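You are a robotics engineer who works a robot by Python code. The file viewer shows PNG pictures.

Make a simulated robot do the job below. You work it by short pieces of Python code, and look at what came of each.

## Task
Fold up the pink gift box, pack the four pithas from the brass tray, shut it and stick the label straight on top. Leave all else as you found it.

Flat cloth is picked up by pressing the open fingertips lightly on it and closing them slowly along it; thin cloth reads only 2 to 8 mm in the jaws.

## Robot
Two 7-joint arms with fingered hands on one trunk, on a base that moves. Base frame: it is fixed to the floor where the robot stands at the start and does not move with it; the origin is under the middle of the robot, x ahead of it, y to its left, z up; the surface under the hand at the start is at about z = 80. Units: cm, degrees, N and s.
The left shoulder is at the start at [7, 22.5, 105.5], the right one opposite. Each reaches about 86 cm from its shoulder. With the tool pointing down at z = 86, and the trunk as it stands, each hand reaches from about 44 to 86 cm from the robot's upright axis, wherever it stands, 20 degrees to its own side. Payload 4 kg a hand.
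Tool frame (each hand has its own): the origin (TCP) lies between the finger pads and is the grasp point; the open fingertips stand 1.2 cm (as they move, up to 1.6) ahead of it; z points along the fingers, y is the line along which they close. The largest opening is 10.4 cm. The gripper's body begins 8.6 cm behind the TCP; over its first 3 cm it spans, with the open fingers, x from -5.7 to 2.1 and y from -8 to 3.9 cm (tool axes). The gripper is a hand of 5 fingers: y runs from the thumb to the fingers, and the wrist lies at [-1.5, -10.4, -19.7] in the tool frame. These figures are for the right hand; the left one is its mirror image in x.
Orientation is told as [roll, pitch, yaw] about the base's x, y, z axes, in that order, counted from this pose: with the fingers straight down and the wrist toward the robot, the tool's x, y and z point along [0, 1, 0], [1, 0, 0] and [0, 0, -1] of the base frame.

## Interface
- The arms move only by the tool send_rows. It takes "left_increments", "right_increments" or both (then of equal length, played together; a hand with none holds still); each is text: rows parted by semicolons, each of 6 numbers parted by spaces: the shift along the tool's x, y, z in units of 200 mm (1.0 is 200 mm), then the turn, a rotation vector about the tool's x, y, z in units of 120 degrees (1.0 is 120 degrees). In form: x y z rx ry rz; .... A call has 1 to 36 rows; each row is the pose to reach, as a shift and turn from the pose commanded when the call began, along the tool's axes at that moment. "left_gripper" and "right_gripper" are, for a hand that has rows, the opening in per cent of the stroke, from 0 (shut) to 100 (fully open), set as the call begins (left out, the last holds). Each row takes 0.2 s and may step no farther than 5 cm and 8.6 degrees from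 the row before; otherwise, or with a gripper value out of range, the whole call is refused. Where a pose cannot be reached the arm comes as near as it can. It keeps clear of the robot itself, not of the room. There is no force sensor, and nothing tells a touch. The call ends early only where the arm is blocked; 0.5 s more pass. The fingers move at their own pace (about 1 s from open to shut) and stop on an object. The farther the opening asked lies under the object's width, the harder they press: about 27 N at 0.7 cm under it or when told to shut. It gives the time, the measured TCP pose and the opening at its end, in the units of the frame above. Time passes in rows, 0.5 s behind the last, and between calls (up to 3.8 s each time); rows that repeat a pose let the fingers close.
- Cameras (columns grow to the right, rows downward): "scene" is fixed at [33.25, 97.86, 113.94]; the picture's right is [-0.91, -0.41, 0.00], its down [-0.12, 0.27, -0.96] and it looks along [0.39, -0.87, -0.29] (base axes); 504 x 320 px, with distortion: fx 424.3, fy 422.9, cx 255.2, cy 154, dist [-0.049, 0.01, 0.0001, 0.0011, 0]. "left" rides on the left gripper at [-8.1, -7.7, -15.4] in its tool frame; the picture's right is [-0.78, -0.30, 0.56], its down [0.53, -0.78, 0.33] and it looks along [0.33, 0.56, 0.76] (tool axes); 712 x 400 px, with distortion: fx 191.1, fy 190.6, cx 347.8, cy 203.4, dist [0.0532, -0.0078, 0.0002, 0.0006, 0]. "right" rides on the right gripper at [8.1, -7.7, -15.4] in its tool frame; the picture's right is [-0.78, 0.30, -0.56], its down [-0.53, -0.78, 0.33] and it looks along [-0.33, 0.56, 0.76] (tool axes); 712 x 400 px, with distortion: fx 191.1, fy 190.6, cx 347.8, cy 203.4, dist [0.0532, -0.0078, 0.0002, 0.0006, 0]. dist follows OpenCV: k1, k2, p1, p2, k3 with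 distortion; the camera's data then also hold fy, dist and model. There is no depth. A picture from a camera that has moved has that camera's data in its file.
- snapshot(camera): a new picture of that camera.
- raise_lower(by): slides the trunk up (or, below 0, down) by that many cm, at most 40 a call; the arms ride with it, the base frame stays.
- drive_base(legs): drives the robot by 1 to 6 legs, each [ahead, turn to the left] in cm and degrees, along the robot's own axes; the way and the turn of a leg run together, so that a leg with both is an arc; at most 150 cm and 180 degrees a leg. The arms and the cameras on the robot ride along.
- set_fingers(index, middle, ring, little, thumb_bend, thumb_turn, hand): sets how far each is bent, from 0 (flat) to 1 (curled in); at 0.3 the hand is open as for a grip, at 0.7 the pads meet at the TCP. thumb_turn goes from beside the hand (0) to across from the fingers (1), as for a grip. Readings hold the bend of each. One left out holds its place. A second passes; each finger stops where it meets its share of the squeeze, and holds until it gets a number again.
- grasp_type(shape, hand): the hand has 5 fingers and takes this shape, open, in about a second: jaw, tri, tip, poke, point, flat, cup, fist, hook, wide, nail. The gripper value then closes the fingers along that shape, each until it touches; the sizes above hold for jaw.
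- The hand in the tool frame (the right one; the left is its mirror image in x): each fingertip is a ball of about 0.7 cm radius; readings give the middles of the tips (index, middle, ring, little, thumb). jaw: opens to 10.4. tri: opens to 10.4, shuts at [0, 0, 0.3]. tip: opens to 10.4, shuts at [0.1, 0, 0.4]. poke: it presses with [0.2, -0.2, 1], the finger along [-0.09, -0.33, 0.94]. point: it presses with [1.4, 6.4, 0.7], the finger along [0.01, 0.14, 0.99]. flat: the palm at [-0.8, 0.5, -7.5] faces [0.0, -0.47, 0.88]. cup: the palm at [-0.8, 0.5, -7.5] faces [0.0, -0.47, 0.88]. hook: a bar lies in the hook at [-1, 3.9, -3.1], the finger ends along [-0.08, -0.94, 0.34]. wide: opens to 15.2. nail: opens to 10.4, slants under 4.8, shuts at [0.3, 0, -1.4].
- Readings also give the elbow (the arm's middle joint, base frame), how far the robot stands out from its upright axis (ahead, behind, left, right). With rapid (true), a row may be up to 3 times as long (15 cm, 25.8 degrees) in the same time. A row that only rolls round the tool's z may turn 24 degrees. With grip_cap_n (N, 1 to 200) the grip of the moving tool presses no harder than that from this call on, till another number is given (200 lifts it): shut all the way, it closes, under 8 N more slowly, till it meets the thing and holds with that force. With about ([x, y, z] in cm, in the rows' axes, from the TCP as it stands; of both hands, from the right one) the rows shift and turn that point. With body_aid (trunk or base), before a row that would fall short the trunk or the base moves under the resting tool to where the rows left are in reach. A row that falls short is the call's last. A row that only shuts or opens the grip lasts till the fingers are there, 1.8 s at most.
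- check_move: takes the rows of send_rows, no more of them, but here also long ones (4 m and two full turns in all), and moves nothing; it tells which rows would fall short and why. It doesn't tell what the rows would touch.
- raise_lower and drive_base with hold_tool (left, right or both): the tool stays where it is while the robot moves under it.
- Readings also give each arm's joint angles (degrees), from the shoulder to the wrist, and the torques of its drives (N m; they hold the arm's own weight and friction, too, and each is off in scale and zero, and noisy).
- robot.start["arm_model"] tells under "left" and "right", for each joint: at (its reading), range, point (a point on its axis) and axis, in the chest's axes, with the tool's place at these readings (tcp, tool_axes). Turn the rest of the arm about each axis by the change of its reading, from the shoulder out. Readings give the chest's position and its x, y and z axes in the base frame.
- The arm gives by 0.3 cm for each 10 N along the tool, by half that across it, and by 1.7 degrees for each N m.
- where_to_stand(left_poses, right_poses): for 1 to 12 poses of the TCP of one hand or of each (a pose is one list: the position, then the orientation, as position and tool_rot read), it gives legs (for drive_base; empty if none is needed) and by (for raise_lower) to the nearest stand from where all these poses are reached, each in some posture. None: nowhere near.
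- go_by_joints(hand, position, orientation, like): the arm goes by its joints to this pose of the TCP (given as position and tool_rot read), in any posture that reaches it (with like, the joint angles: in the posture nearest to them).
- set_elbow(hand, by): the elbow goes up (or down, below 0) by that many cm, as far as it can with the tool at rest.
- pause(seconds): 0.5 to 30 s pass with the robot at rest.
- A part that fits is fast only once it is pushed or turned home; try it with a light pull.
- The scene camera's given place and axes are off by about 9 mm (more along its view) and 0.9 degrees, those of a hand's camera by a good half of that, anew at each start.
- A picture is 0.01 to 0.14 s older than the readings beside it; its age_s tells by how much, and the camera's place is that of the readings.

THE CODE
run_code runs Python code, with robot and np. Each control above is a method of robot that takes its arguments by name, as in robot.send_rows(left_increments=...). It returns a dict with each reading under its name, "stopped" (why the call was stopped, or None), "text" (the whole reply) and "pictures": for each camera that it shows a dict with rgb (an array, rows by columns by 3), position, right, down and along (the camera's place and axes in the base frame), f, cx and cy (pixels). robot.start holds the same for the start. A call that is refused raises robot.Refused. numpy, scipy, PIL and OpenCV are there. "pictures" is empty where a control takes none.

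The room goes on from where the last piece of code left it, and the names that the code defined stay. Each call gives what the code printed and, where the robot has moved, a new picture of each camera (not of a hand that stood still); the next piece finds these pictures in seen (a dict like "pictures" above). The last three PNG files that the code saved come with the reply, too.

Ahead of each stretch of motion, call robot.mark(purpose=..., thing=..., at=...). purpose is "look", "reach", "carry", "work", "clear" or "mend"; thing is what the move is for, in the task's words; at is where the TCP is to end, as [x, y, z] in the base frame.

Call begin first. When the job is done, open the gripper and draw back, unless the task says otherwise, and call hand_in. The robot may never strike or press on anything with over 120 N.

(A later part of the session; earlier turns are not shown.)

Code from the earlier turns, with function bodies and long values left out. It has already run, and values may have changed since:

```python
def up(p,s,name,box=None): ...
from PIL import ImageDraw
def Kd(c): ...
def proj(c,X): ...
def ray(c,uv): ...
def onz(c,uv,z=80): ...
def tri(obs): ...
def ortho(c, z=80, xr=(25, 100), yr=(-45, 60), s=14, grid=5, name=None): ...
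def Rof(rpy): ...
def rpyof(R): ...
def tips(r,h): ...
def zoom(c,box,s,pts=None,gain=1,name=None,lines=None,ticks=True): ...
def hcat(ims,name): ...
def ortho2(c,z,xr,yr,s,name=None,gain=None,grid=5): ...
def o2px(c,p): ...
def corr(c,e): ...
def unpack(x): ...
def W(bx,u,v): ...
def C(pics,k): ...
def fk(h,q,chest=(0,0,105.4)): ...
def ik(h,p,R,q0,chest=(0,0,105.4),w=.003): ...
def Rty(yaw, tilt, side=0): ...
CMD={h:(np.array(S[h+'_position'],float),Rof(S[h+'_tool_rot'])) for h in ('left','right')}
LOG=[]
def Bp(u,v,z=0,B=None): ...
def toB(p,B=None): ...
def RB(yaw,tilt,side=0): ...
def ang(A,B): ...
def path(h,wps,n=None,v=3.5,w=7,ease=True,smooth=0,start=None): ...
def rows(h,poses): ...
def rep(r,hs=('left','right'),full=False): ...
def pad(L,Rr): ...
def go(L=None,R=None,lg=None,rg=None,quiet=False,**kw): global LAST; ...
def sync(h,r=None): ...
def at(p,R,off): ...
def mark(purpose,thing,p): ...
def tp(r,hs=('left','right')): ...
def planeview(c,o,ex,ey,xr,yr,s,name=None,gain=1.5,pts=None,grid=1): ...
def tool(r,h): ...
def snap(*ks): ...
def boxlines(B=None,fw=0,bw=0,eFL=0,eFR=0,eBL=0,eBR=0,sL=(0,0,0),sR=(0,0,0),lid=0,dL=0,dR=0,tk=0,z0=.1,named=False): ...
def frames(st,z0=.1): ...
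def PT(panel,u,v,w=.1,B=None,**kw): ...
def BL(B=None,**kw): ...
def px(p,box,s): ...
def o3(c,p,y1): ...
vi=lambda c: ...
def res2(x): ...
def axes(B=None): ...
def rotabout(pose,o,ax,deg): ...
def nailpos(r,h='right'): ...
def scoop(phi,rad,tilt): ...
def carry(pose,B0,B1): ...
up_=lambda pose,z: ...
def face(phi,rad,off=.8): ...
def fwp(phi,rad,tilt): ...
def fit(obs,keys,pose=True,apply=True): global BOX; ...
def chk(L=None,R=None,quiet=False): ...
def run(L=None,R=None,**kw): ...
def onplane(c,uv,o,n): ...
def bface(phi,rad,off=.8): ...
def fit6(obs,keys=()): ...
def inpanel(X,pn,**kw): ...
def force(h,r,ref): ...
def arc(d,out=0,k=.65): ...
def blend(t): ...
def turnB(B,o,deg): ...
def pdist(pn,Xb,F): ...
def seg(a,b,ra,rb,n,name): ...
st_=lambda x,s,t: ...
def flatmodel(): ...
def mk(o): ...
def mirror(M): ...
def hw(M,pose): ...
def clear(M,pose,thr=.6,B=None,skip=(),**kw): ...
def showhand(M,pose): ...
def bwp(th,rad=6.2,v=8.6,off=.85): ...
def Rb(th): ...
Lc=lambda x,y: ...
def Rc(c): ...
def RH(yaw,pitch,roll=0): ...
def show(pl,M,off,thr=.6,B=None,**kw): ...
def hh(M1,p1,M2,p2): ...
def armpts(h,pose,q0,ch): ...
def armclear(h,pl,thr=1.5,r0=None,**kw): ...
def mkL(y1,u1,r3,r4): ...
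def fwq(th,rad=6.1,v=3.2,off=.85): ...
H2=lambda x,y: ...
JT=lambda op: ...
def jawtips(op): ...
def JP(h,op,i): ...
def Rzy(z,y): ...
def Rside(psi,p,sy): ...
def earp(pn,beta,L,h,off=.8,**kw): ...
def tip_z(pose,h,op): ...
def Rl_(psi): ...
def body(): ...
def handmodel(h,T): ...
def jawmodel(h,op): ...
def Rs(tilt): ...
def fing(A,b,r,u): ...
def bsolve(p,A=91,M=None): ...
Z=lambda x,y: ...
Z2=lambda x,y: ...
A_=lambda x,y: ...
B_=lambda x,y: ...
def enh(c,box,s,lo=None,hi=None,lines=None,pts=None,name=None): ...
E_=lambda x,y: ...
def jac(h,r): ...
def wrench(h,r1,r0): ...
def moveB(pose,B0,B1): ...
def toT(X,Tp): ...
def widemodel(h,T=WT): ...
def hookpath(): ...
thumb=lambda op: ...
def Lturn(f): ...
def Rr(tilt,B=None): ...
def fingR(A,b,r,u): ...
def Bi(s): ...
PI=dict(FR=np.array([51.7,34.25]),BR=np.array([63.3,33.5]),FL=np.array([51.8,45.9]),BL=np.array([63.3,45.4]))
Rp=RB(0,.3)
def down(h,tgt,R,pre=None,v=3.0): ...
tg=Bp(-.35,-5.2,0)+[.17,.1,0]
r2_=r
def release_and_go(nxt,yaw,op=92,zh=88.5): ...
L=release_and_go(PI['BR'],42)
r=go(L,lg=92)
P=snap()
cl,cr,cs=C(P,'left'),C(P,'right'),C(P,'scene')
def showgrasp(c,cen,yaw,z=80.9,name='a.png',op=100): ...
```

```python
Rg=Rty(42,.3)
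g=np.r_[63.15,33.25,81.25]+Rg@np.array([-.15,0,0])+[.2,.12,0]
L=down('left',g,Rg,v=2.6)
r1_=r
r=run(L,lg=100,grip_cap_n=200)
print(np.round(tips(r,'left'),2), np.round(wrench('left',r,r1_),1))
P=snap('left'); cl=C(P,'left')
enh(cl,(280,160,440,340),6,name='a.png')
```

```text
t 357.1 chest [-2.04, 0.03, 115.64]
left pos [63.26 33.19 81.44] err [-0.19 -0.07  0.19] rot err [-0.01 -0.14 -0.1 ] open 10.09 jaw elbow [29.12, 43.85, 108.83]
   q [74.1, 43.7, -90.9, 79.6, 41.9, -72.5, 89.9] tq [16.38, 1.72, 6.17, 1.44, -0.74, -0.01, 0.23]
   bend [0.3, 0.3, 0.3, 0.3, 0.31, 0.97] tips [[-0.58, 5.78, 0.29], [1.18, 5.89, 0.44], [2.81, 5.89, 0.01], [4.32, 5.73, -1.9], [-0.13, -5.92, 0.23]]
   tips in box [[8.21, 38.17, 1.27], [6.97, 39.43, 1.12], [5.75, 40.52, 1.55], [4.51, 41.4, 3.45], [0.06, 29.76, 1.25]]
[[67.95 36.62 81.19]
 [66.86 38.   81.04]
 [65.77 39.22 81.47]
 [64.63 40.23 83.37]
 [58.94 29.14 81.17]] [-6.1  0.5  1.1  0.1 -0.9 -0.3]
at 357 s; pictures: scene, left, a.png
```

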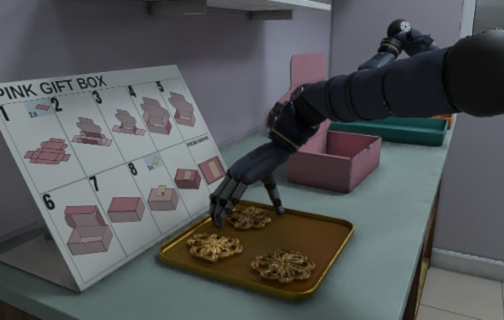

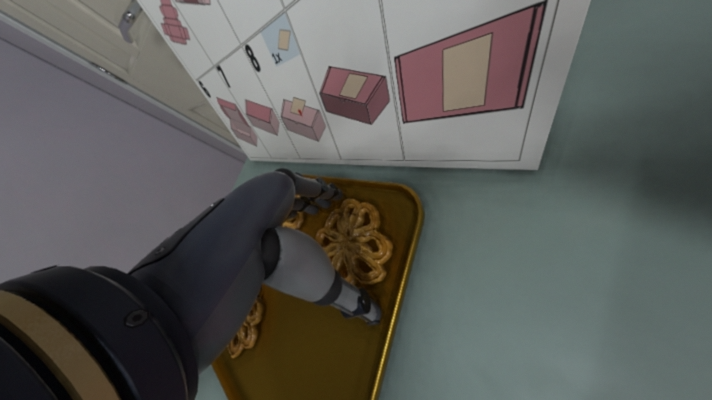

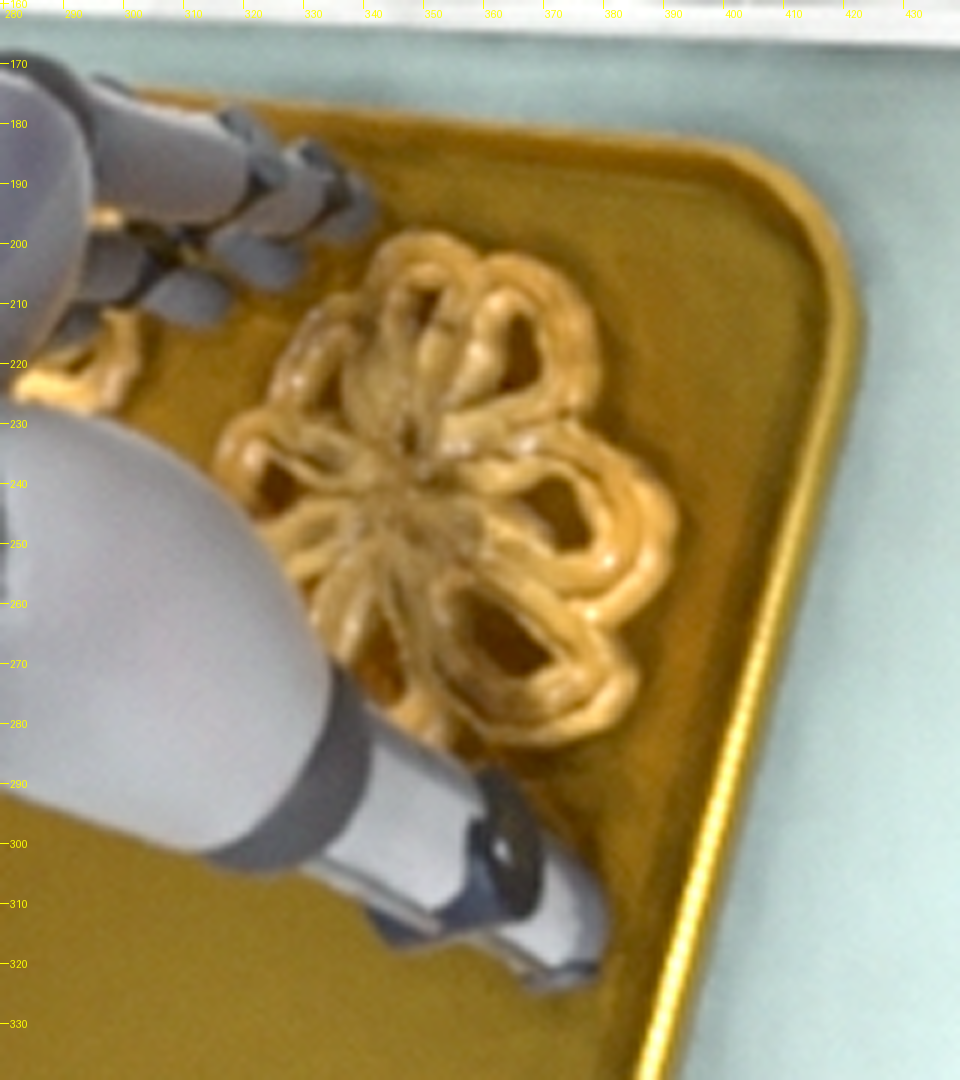

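```python
def grip_lift():
    p,R=CMD['left']
    r=go([(p+[0,0,.05],R)]*7+[(p+[0,0,z],R) for z in (.3,.7,1.3)],lg=0,grip_cap_n=4)
    P=snap('left','scene'); cl,cs=C(P,'left'),C(P,'scene')
    enh(cl,(280,160,440,340),5,name='a.png')
    u,v=proj(cs,CMD['left'][0]).astype(int); enh(cs,(u-55,v-35,u+55,v+35),9,name='b.png')
    return r
r=grip_lift()
```

```text
t 359.9 chest [-2.03, 0.03, 115.64]
left pos [63.18 33.08 82.79] err [-0.27 -0.18  0.24] rot err [-0.15 -0.13 -0.2 ] open 7.11 jaw elbow [29.03, 44.01, 109.18]
   q [75.0, 44.1, -90.2, 80.7, 42.6, -73.8, 89.2] tq [17.28, 1.39, 6.99, 1.22, -0.67, 0.03, 0.19]
   bend [0.43, 0.43, 0.47, 0.48, 0.42, 0.99] tips [[-0.64, 4.19, 0.35], [1.14, 4.22, 0.5], [2.8, 3.7, 0.02], [4.22, 3.84, -1.23], [0.05, -4.54, 0.28]]
   tips in box [[7.13, 36.82, 2.54], [5.82, 38.04, 2.39], [4.24, 38.76, 2.86], [3.27, 39.81, 4.11], [0.78, 30.79, 2.57]]
at 360 s; pictures: scene, left, a.png, b.png
```

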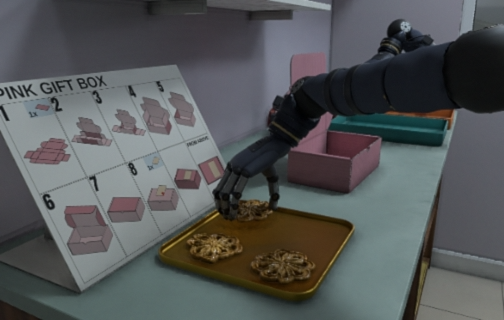

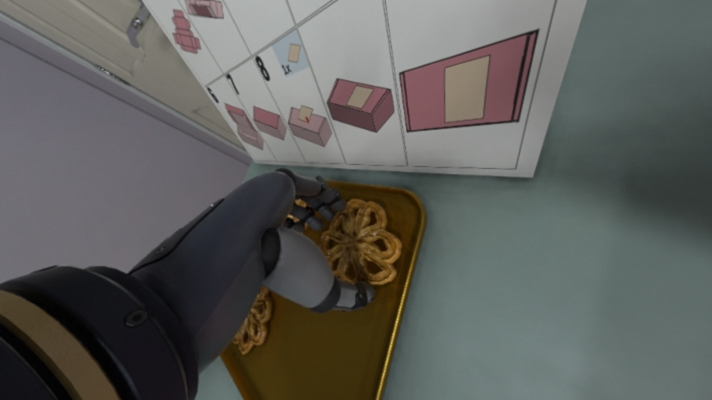

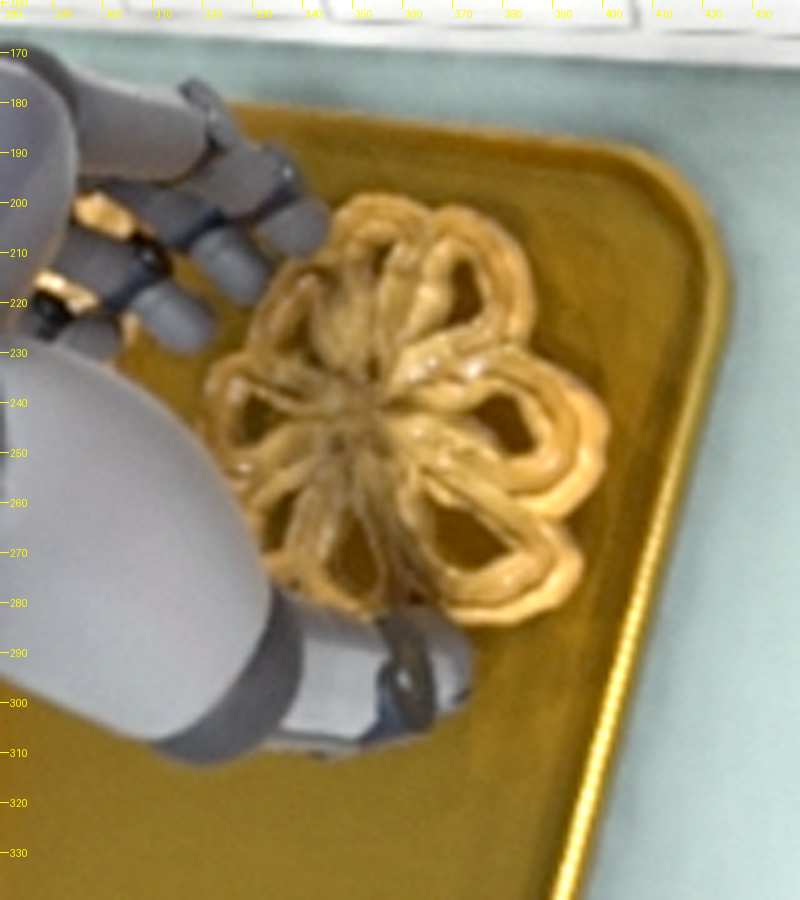

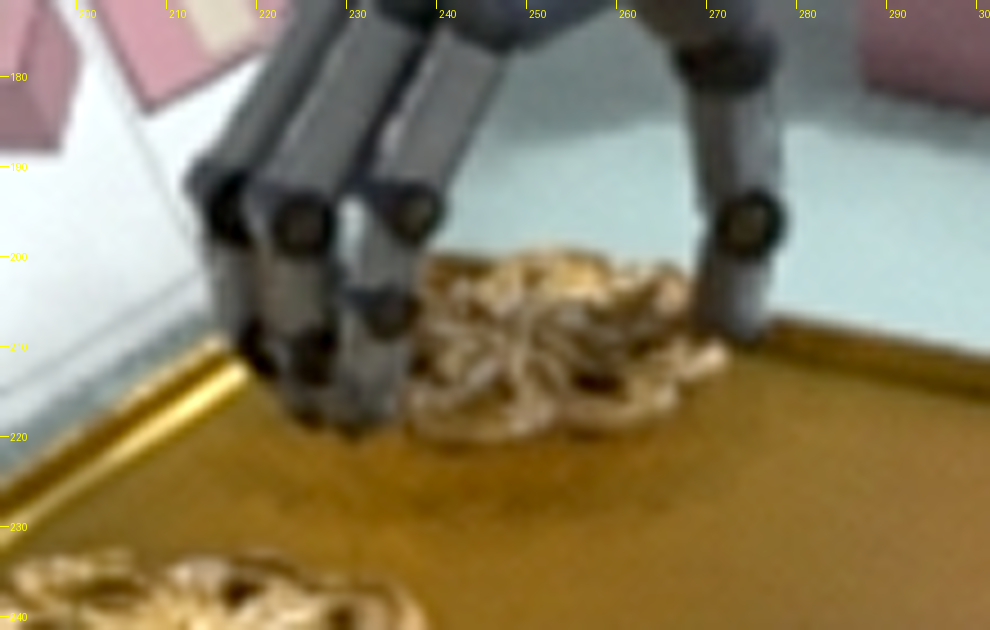

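```python
P=snap(); cl,cr=C(P,'left'),C(P,'right')
def inhand(c,uvs,r,zt=.6):
    p=np.array(r['left_position']);R=Rof(r['left_tool_rot'])
    return np.round([R.T@(onplane(c,uv,p+R[:,2]*zt,R[:,2])-p) for uv in uvs],2)
print(inhand(cl,[(401,245),(396,273),(386,218),(372,201),(355,198),(320,238),(321,247),(350,283),(378,284),(351,241)],r))
print([np.round(toB(onz(cr,uv,80.7)),1) for uv in [(287,149),(292,145),(304,146),(313,149),(319,155),(326,166)]])
```

```text
[[-4.54 -2.81  0.6 ]
 [-3.16 -4.56  0.6 ]
 [-4.43 -0.05  0.6 ]
 [-3.94  2.28  0.6 ]
 [-2.42  3.74  0.6 ]
 [ 3.16  1.96  0.6 ]
 [ 3.32  0.95  0.6 ]
 [ 1.16 -3.67  0.6 ]
 [-1.36 -4.73  0.6 ]
 [-0.31 -0.24  0.6 ]]
[array([-4.4, -4. ,  0.8]), array([-3.6, -2.4,  0.8]), array([-1.1, -1.3,  0.8]), array([ 0.9, -1. ,  0.8]), array([ 2.4, -1.9,  0.8]), array([ 4.3, -4.1,  0.8])]
at 360 s; pictures: none, as the robot has not moved
```

```python
def carry_in(u,v,z,yaw0,dyaw=0):
    p,R=CMD['left'];Rp=RB(dyaw,.3)
    tg=Bp(u,v,0)+[.12,.14,0]; tg[2]=z
    top=tg.copy();top[2]=90.2; top2=tg.copy(); top2[2]=88.0
    up1=p+[-1,-.5,0];up1[2]=87.5
    mid=Bp(-2.5,18,12)
    L=path('left',[(up1,R),(mid,Rty(yaw0*.25,.3)),(top+[-.3,2.5,1.2],Rp),(top,Rp),(top2,Rp)],v=3.6,w=7,smooth=.35,ease=False)
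    L[0]=((L[0][0]+p)/2+0*p,L[0][1]) if False else L[0]
    L+=path('left',[(tg+[0,0,1.0],Rp)],v=2.4,ease=False,start=L[-1])+[(tg+[0,0,.35],Rp),(tg,Rp)]
    M=jawmodel('left',80)
    for a in L: print(np.round(toB(a[0]),1),{k:x for k,x in clear(M,a,.7).items() if 'table' not in k and 'base' not in k})
    return L
L=carry_in(-.2,4.6,81.27,42)
mark('carry','pitha',L[-1][0])
r2_=r
r=run(L)
P=snap('left','right'); cl,cr=C(P,'left'),C(P,'right')
zoom(cl,(200,100,560,400),3,name='a.png',lines=BL())
zoom(cr,(240,40,400,215),6,name='b.png',lines=BL())
```

```text
[ 3.5 33.9  6. ] {}
[ 2.5 32.   8.1] {}
[ 1.4 28.8  9. ] {}
[ 0.3 25.7  9.8] {}
[-0.9 22.5 10.7] {}
[-2.  19.3 11.6] {}
[-2.2 16.  11.9] {}
[-1.6 12.6 11.7] {}
[-1.   9.2 11.6] {}
[-0.4  5.9 10.8] {}
[-0.1  4.8  8.1] {}
[-0.1  4.8  6.2] {}
[-0.1  4.8  4.3] {}
[-0.1  4.8  2.3] {}
[-0.1  4.8  1.7] {'lit2-topL-': 0.7, 'lit2-iwL-': 0.6}
[-0.1  4.8  1.3] {'lit2-topL+': 0.6, 'lit2-iwL-': 0.6}
t 363.3 chest [-2.07, 0.03, 115.42]
left pos [55.92  4.25 81.58] err [-0.14 -0.05  0.31] rot err [-0.14 -0.39  0.04] open 7.3 jaw elbow [34.35, 35.03, 107.11]
   q [74.6, 26.0, -95.4, 96.0, 37.5, -67.2, 76.9] tq [14.6, -0.15, 6.68, 1.48, -0.58, 0.18, 0.11]
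   bend [0.43, 0.43, 0.48, 0.48, 0.41, 0.99] tips [[-0.64, 4.19, 0.35], [1.14, 4.22, 0.5], [2.7, 3.6, -0.05], [4.22, 3.84, -1.23], [-0.11, -4.54, 0.34]]
   tips in box [[3.96, 4.05, 1.36], [3.99, 5.83, 1.21], [3.36, 7.39, 1.75], [3.59, 8.91, 2.93], [-4.77, 4.57, 1.26]]
at 363 s; pictures: scene, left, a.png, b.png
```

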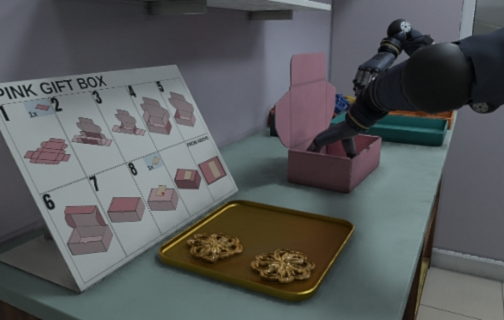

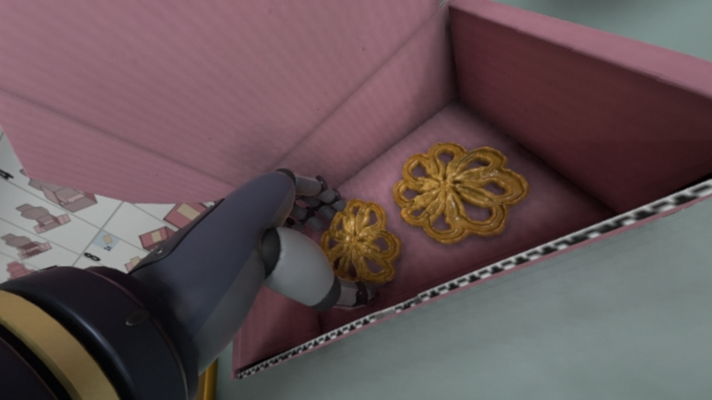

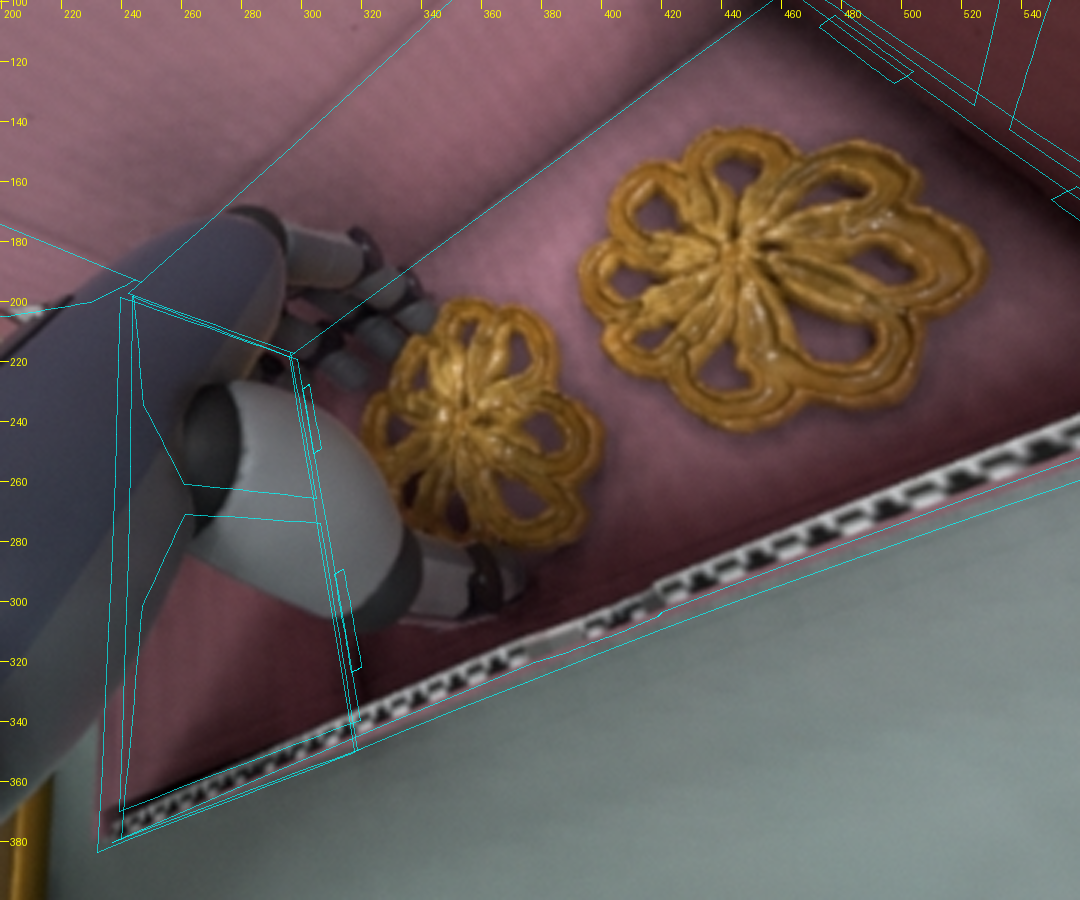

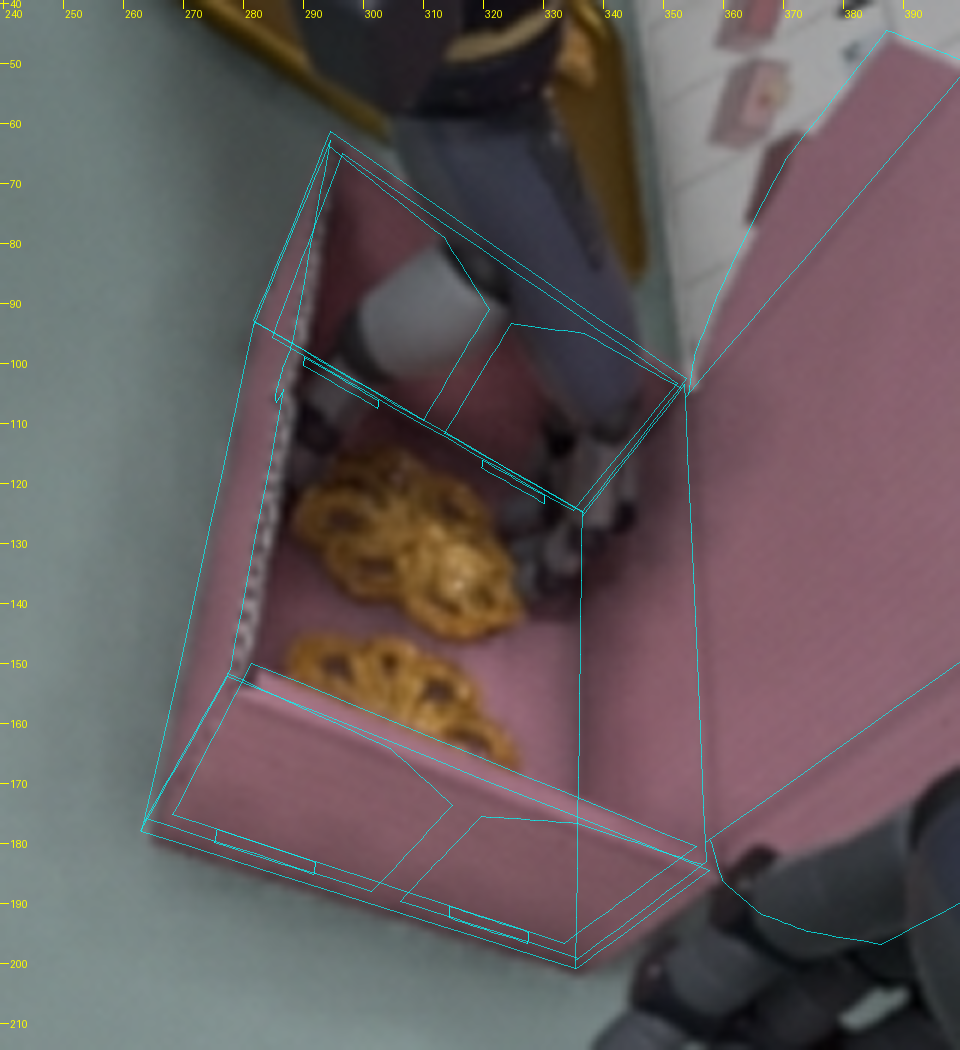

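```python
enh(cl,(420,0,712,240),5,lo=5,hi=90,name='a.png')
enh(cl,(420,0,712,240),5,lo=5,hi=90,name='b.png',lines=BL())
print([np.round(toB(onz(cl,uv,80.7)),1) for uv in [(529,187),(505,152),(445,142),(392,190),(447,243),(495,235),(445,183)]])
```

```text
[array([-3.1, -8.9,  0.8]), array([-0.2, -9.6,  0.8]), array([ 3.5, -7.3,  0.8]), array([ 2.3, -1.4,  0.8]), array([-4.1, -2.9,  0.8]), array([-4.9, -5.6,  0.8]), array([ 0.1, -5.3,  0.8])]
at 363 s; pictures: a.png, b.png
```

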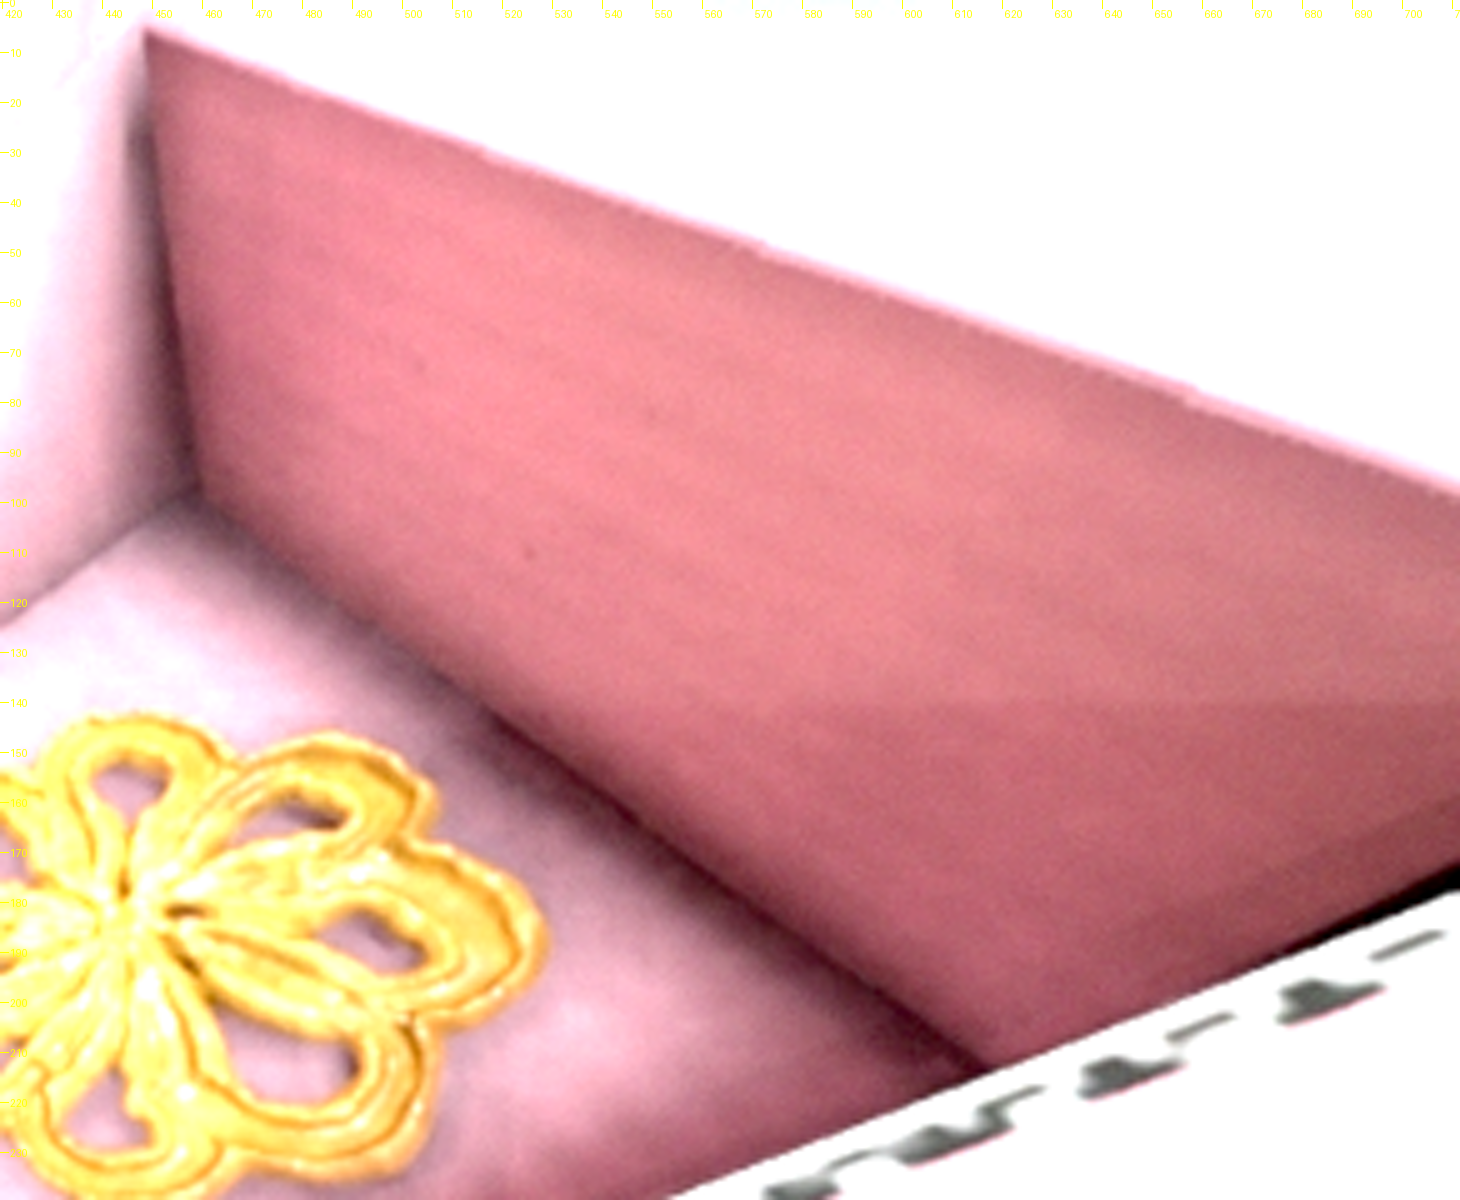

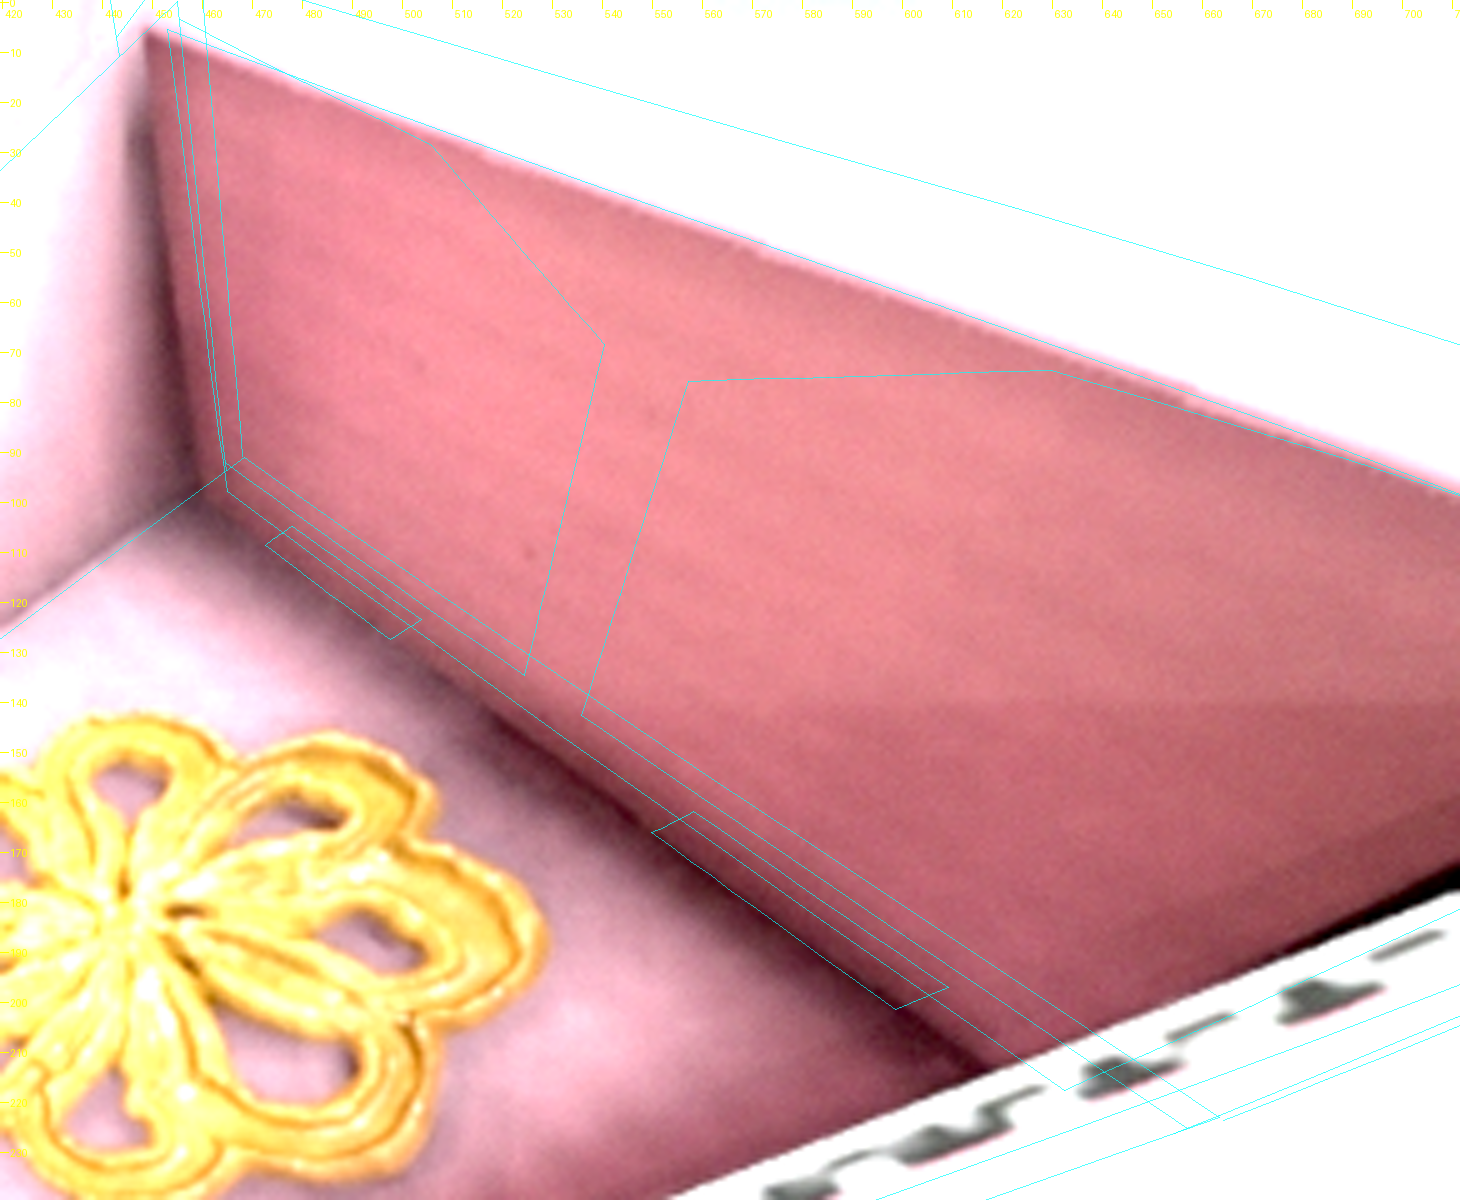

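```python
p,R=CMD['left']
r=go([(p+[0,0,-.22],R)])
L=release_and_go(PI['BL'],-25,op=88)
print(chk(L))
```

```text
t 363.7 chest [-2.12, -0.1, 115.46]
left pos [55.94  4.26 81.57] err [-0.12 -0.04  0.52] rot err [-0.14 -0.39  0.04] open 7.3 jaw elbow [34.35, 35.03, 107.11]
   q [74.5, 25.9, -95.3, 95.7, 37.6, -67.1, 76.8] tq [13.68, -1.17, 5.46, 1.35, -0.33, 0.18, 0.13]
   bend [0.43, 0.44, 0.48, 0.48, 0.41, 0.99] tips [[-0.64, 4.19, 0.35], [1.17, 4.1, 0.3], [2.7, 3.6, -0.05], [4.22, 3.84, -1.23], [-0.11, -4.54, 0.34]]
   tips in box [[3.98, 4.06, 1.35], [3.89, 5.87, 1.4], [3.38, 7.4, 1.74], [3.61, 8.92, 2.92], [-4.75, 4.58, 1.25]]
[56.1  4.3 81.1] {'idx-base+': 0.1, 'ring-base+': 0.4, 'th-base+': 0.1, 'mid-base+': 0.0, 'idx-table': 0.2, 'th-table': 0.3, 'mid-table': 0.2}
[56.1  4.3 81.2] {'idx-base+': 0.1, 'ring-base+': 0.5, 'th-base+': 0.2, 'mid-base+': 0.1, 'idx-table': 0.3, 'th-table': 0.3, 'mid-table': 0.2}
[56.1  4.3 82. ] {}
[56.1  4.3 83.7] {}
[56.1  4.3 87.3] {}
[56.   5.  90.3] {}
[55.8  8.1 91. ] {}
[55.5 11.7 91.4] {}
[55.2 15.2 91.7] {}
[55.5 18.8 91.9] {}
[56.3 22.2 91.7] {}
[57.2 25.7 91.6] {}
[58.1 29.2 91.5] {}
[59.  32.6 91.4] {}
[59.9 36.1 91.3] {}
[60.8 39.5 91.1] {}
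[61.8 42.9 90.8] {}
[62.8 44.7 89.4] {}
[63.3 45.4 88.5] {}
19 rows: every row is in reach
True
at 364 s; pictures: scene
```

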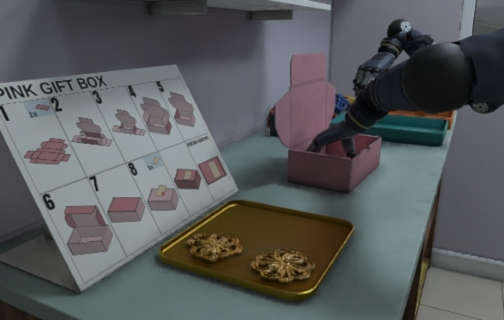

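```python
L=release_and_go(PI['BL'],-48,op=88)
L[0]=(L[0][0]+[0,0,.1],L[0][1]);L[1]=(L[1][0]+[0,0,.2],L[1][1])
mark('reach','pitha',np.r_[PI['BL'],81.2])
r=run(L,lg=88,grip_cap_n=200)
P=snap(); cl,cr,cs=C(P,'left'),C(P,'right'),C(P,'scene')
showgrasp(cl,PI['BL'],-52)
zoom(cr,(240,40,400,215),6,name='b.png',lines=BL())
```

```text
[56.1  4.3 81.1] {'idx-base+': 0.1, 'ring-base+': 0.4, 'th-base+': 0.1, 'mid-base+': 0.0, 'idx-table': 0.2, 'th-table': 0.3, 'mid-table': 0.2}
[56.1  4.3 81.2] {'idx-base+': 0.1, 'ring-base+': 0.5, 'th-base+': 0.2, 'mid-base+': 0.1, 'idx-table': 0.3, 'th-table': 0.3, 'mid-table': 0.2}
[56.1  4.3 82. ] {}
[56.1  4.3 83.7] {}
[56.1  4.3 87.3] {}
[56.   5.  90.3] {}
[55.8  8.1 91. ] {}
[55.5 11.7 91.4] {}
[55.2 15.2 91.7] {}
[55.5 18.8 91.9] {}
[56.3 22.2 91.7] {}
[57.2 25.7 91.6] {}
[58.1 29.2 91.5] {}
[59.  32.6 91.4] {}
[59.9 36.1 91.3] {}
[60.8 39.5 91.1] {}
[61.8 42.9 90.8] {}
[62.8 44.7 89.4] {}
[63.3 45.4 88.5] {}
t 368.0 chest [-2.09, 0.06, 115.39]
left pos [63.14 45.31 88.7 ] err [-0.16 -0.09  0.2 ] rot err [-0.29 -0.13 -0.1 ] open 9.23 jaw elbow [27.24, 46.5, 111.2]
   q [77.3, 49.9, -76.9, 39.8, 116.5, -68.3, -66.9] tq [17.26, 2.31, 4.89, 1.65, 0.49, 0.37, 0.22]
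   bend [0.35, 0.35, 0.35, 0.36, 0.34, 0.98] tips [[-0.58, 5.24, 0.43], [1.11, 5.27, 0.41], [2.84, 5.3, -0.01], [4.15, 5.18, -1.56], [0.04, -5.3, 0.26]]
   tips in box [[6.0, 42.36, 8.41], [7.15, 43.6, 8.42], [8.32, 44.87, 8.84], [9.09, 45.94, 10.39], [-1.44, 49.85, 8.46]]
at 368 s; pictures: scene, left, a.png, b.png
```

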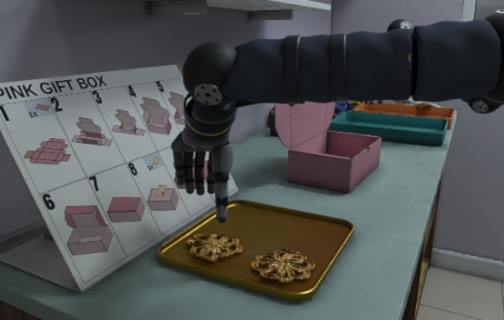

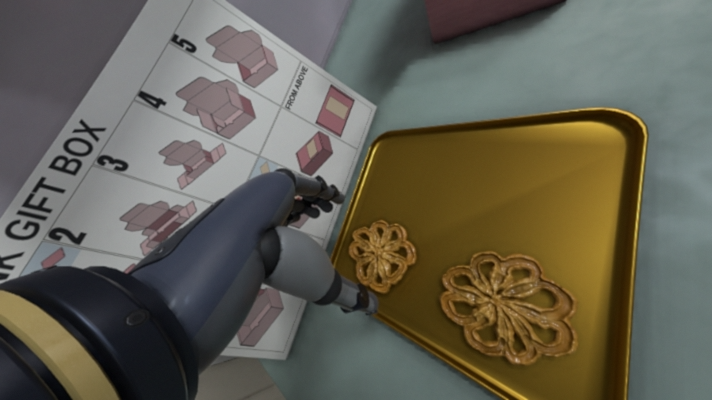

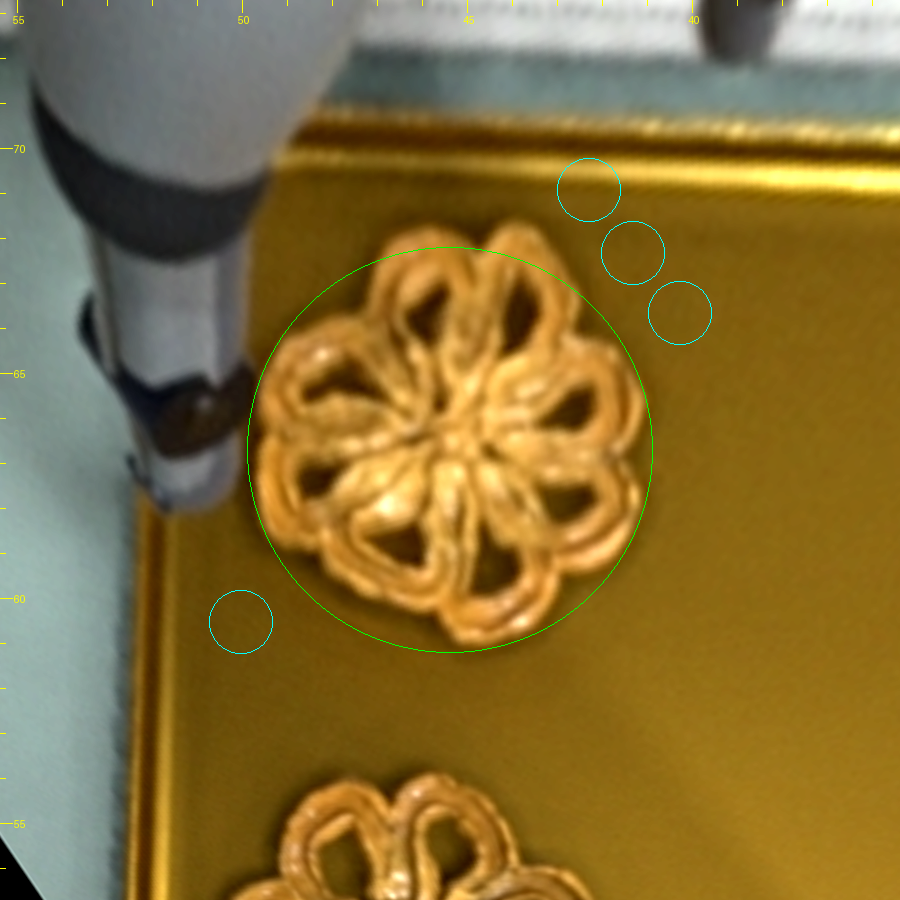

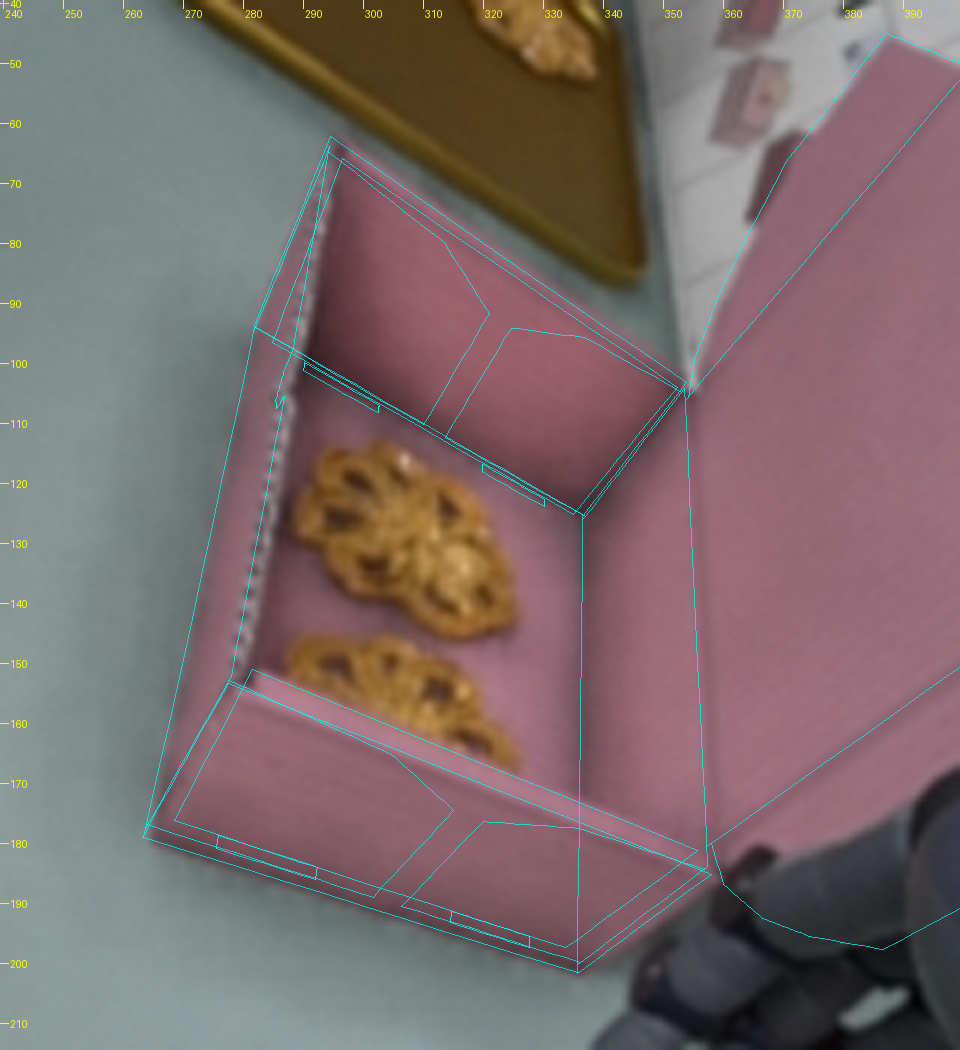

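```python
Rg=Rty(-58,.3)
g=np.r_[63.55,45.4,81.25]+Rg@np.array([-.55,0,0])+[.16,.09,0]
L=down('left',g,Rg,[(g+[0,0,2.5],Rg)],v=2.6)
r1_=r
r=run(L,lg=96,grip_cap_n=200)
print(np.round(tips(r,'left'),2), np.round(wrench('left',r,r1_),1))
P=snap('left'); cl=C(P,'left')
enh(cl,(280,160,440,340),6,name='a.png')
```

```text
t 369.3 chest [-2.08, 0.09, 115.6]
left pos [63.04 45.18 82.39] err [-0.2  -0.02  1.14] rot err [ 0.21 -0.34  0.  ] open 9.94 jaw elbow [33.28, 37.99, 109.07]
   q [75.5, 31.4, -75.4, 2.3, 120.7, -78.8, -96.0] tq [19.2, 2.19, 1.03, 1.5, 0.58, 0.0, 0.23]
   bend [0.32, 0.32, 0.32, 0.32, 0.31, 0.97] tips [[-0.6, 5.78, 0.28], [1.13, 5.59, 0.41], [2.79, 5.72, 0.02], [4.27, 5.54, -1.72], [0.06, -5.83, 0.2]]
   tips in box [[5.5, 41.24, 2.22], [6.74, 42.46, 2.1], [8.12, 43.38, 2.5], [9.16, 44.44, 4.25], [-1.17, 50.76, 2.24]]
[[65.6  39.96 82.14]
 [66.96 41.04 82.02]
 [68.44 41.81 82.42]
 [69.58 42.75 84.17]
 [60.   50.16 82.16]] [-33.6 -21.5  14.6   7.   -4.5   3.9]
at 369 s; pictures: scene, left, a.png
```

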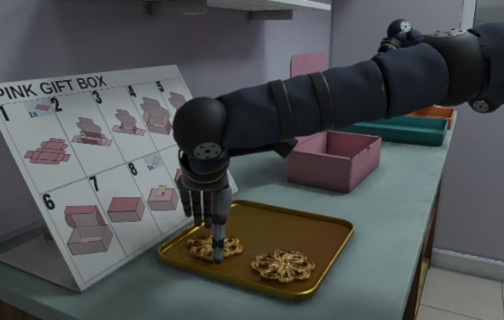

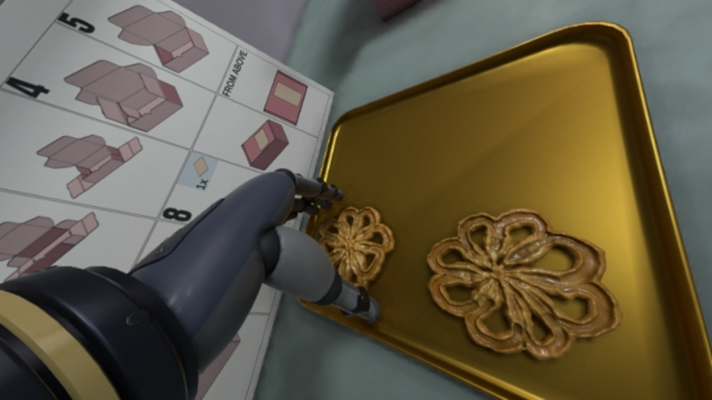

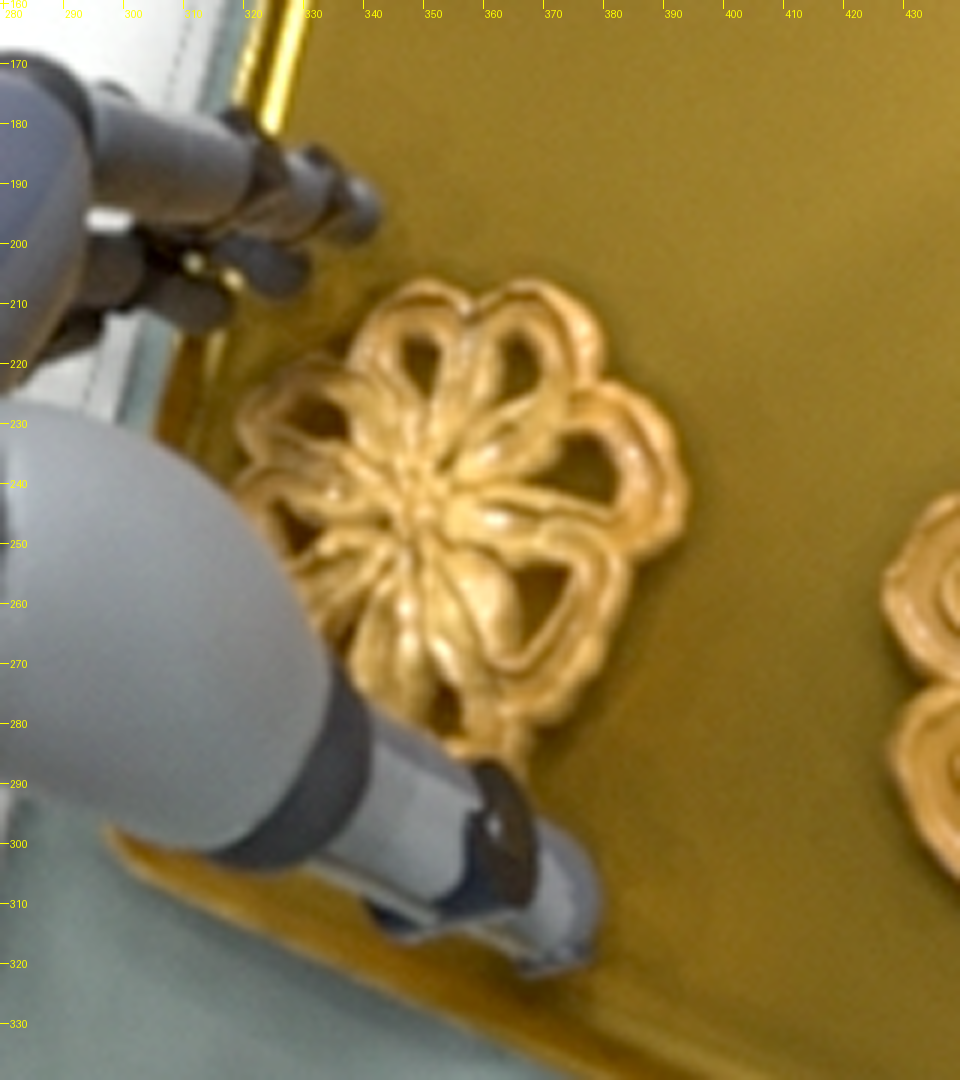

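```python
print(r['text'][:900])
print(chk([(g,Rg)]))
print(np.array(r['chest position']))
```

```text
time_s: 369.3
left_position: [63.04, 45.18, 82.39]
left_tool_rot: [0.4, -0.3, -58.0]
left_opening: 9.94
left_shape: jaw
left_bend: [0.32, 0.32, 0.32, 0.32, 0.31, 0.97]
left_fingertips: [[-0.6, 5.78, 0.28], [1.13, 5.59, 0.41], [2.79, 5.72, 0.02], [4.27, 5.54, -1.72], [0.06, -5.83, 0.2]]
left_joint angles: [75.5, 31.4, -75.4, 2.3, 120.7, -78.8, -96.0]
left_joint torques: [19.2, 2.19, 1.03, 1.5, 0.58, 0.0, 0.23]
left_elbow: [33.28, 37.99, 109.07]
left hand out of reach, approached as far as the arm can: row 5 (row 5: joint 4 at its end (1 is at the shoulder); short by 0.7 cm and 0.0 degrees)
right_position: [51.91, -25.16, 95.0]
right_tool_rot: [0.1, -5.0, 64.8]
right_opening: 3.55
right_shape: jaw
right_bend: [0.56, 0.57, 0.56, 0.56, 0.56, 1.0]
right_fingertips: [[0.69, 2.49, 0.39], [-1.02, 2.48, 0.25], [-2.73, 2.6, 0.04], [-4.22, 2.69, -1.26], [0.01, -2.61, 0.29]]
right_joint angles: [38.
1 rows: every row is in reach
True
[ -2.08   0.09 115.6 ]
at 369 s; pictures: scene
```

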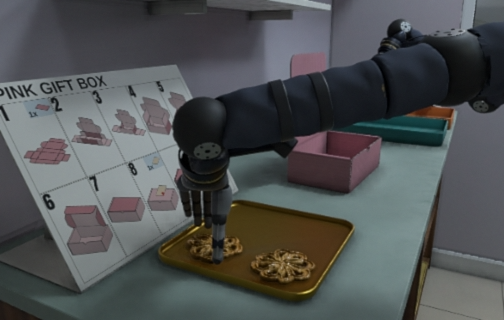

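```python
r1_=r
r=robot.raise_lower(by=-0.95); LAST=r; LOG.append(r)
CMD['right']=(CMD['right'][0]+[0,0,-.95],CMD['right'][1])
CMD['left']=(np.array(r['left_position'])-[-.17,-.05,.15],Rg)
rep(r); print(np.round(tips(r,'left'),2))
P=snap('left'); cl=C(P,'left')
enh(cl,(280,160,440,340),6,name='a.png')
```

```text
t 370.2 chest [-2.02, -0.17, 114.74]
left pos [63.07 45.06 81.44] err [-0.17 -0.05  0.15] rot err [ 0.26 -0.42  0.  ] open 9.94 jaw elbow [33.11, 37.95, 107.93]
   q [75.6, 31.4, -78.7, 2.4, 123.9, -78.6, -95.9] tq [18.02, 1.14, 1.33, 1.29, 0.61, 0.02, 0.16]
   bend [0.32, 0.32, 0.32, 0.32, 0.31, 0.97] tips [[-0.6, 5.78, 0.28], [1.16, 5.68, 0.37], [2.79, 5.72, 0.02], [4.27, 5.54, -1.72], [0.06, -5.83, 0.2]]
   tips in box [[5.54, 41.12, 1.27], [6.87, 42.29, 1.19], [8.17, 43.27, 1.55], [9.2, 44.32, 3.31], [-1.12, 50.65, 1.29]]
right pos [ 51.94 -25.08  94.01] err [-0.06 -0.08 -0.04] rot err [ 0.13  0.05 -0.39] open 3.55 jaw elbow [23.23, -41.69, 95.13]
   q [38.3, 35.6, -8.5, 96.7, 75.3, -97.2, -37.9] tq [12.58, 5.84, 4.45, 3.35, 0.61, 1.19, -0.22]
   bend [0.56, 0.57, 0.56, 0.56, 0.56, 1.0] tips [[0.69, 2.49, 0.39], [-1.02, 2.48, 0.25], [-2.73, 2.6, 0.04], [-4.22, 2.69, -1.26], [0.01, -2.61, 0.29]]
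   tips in box [[-0.83, -22.3, 13.92], [0.78, -22.88, 14.06], [2.43, -23.35, 14.28], [3.83, -23.86, 15.58], [-1.85, -27.33, 13.57]]
[[65.63 39.84 81.19]
 [67.07 40.86 81.11]
 [68.47 41.69 81.47]
 [69.61 42.62 83.23]
 [60.03 50.04 81.21]]
at 370 s; pictures: scene, right, left, a.png
```

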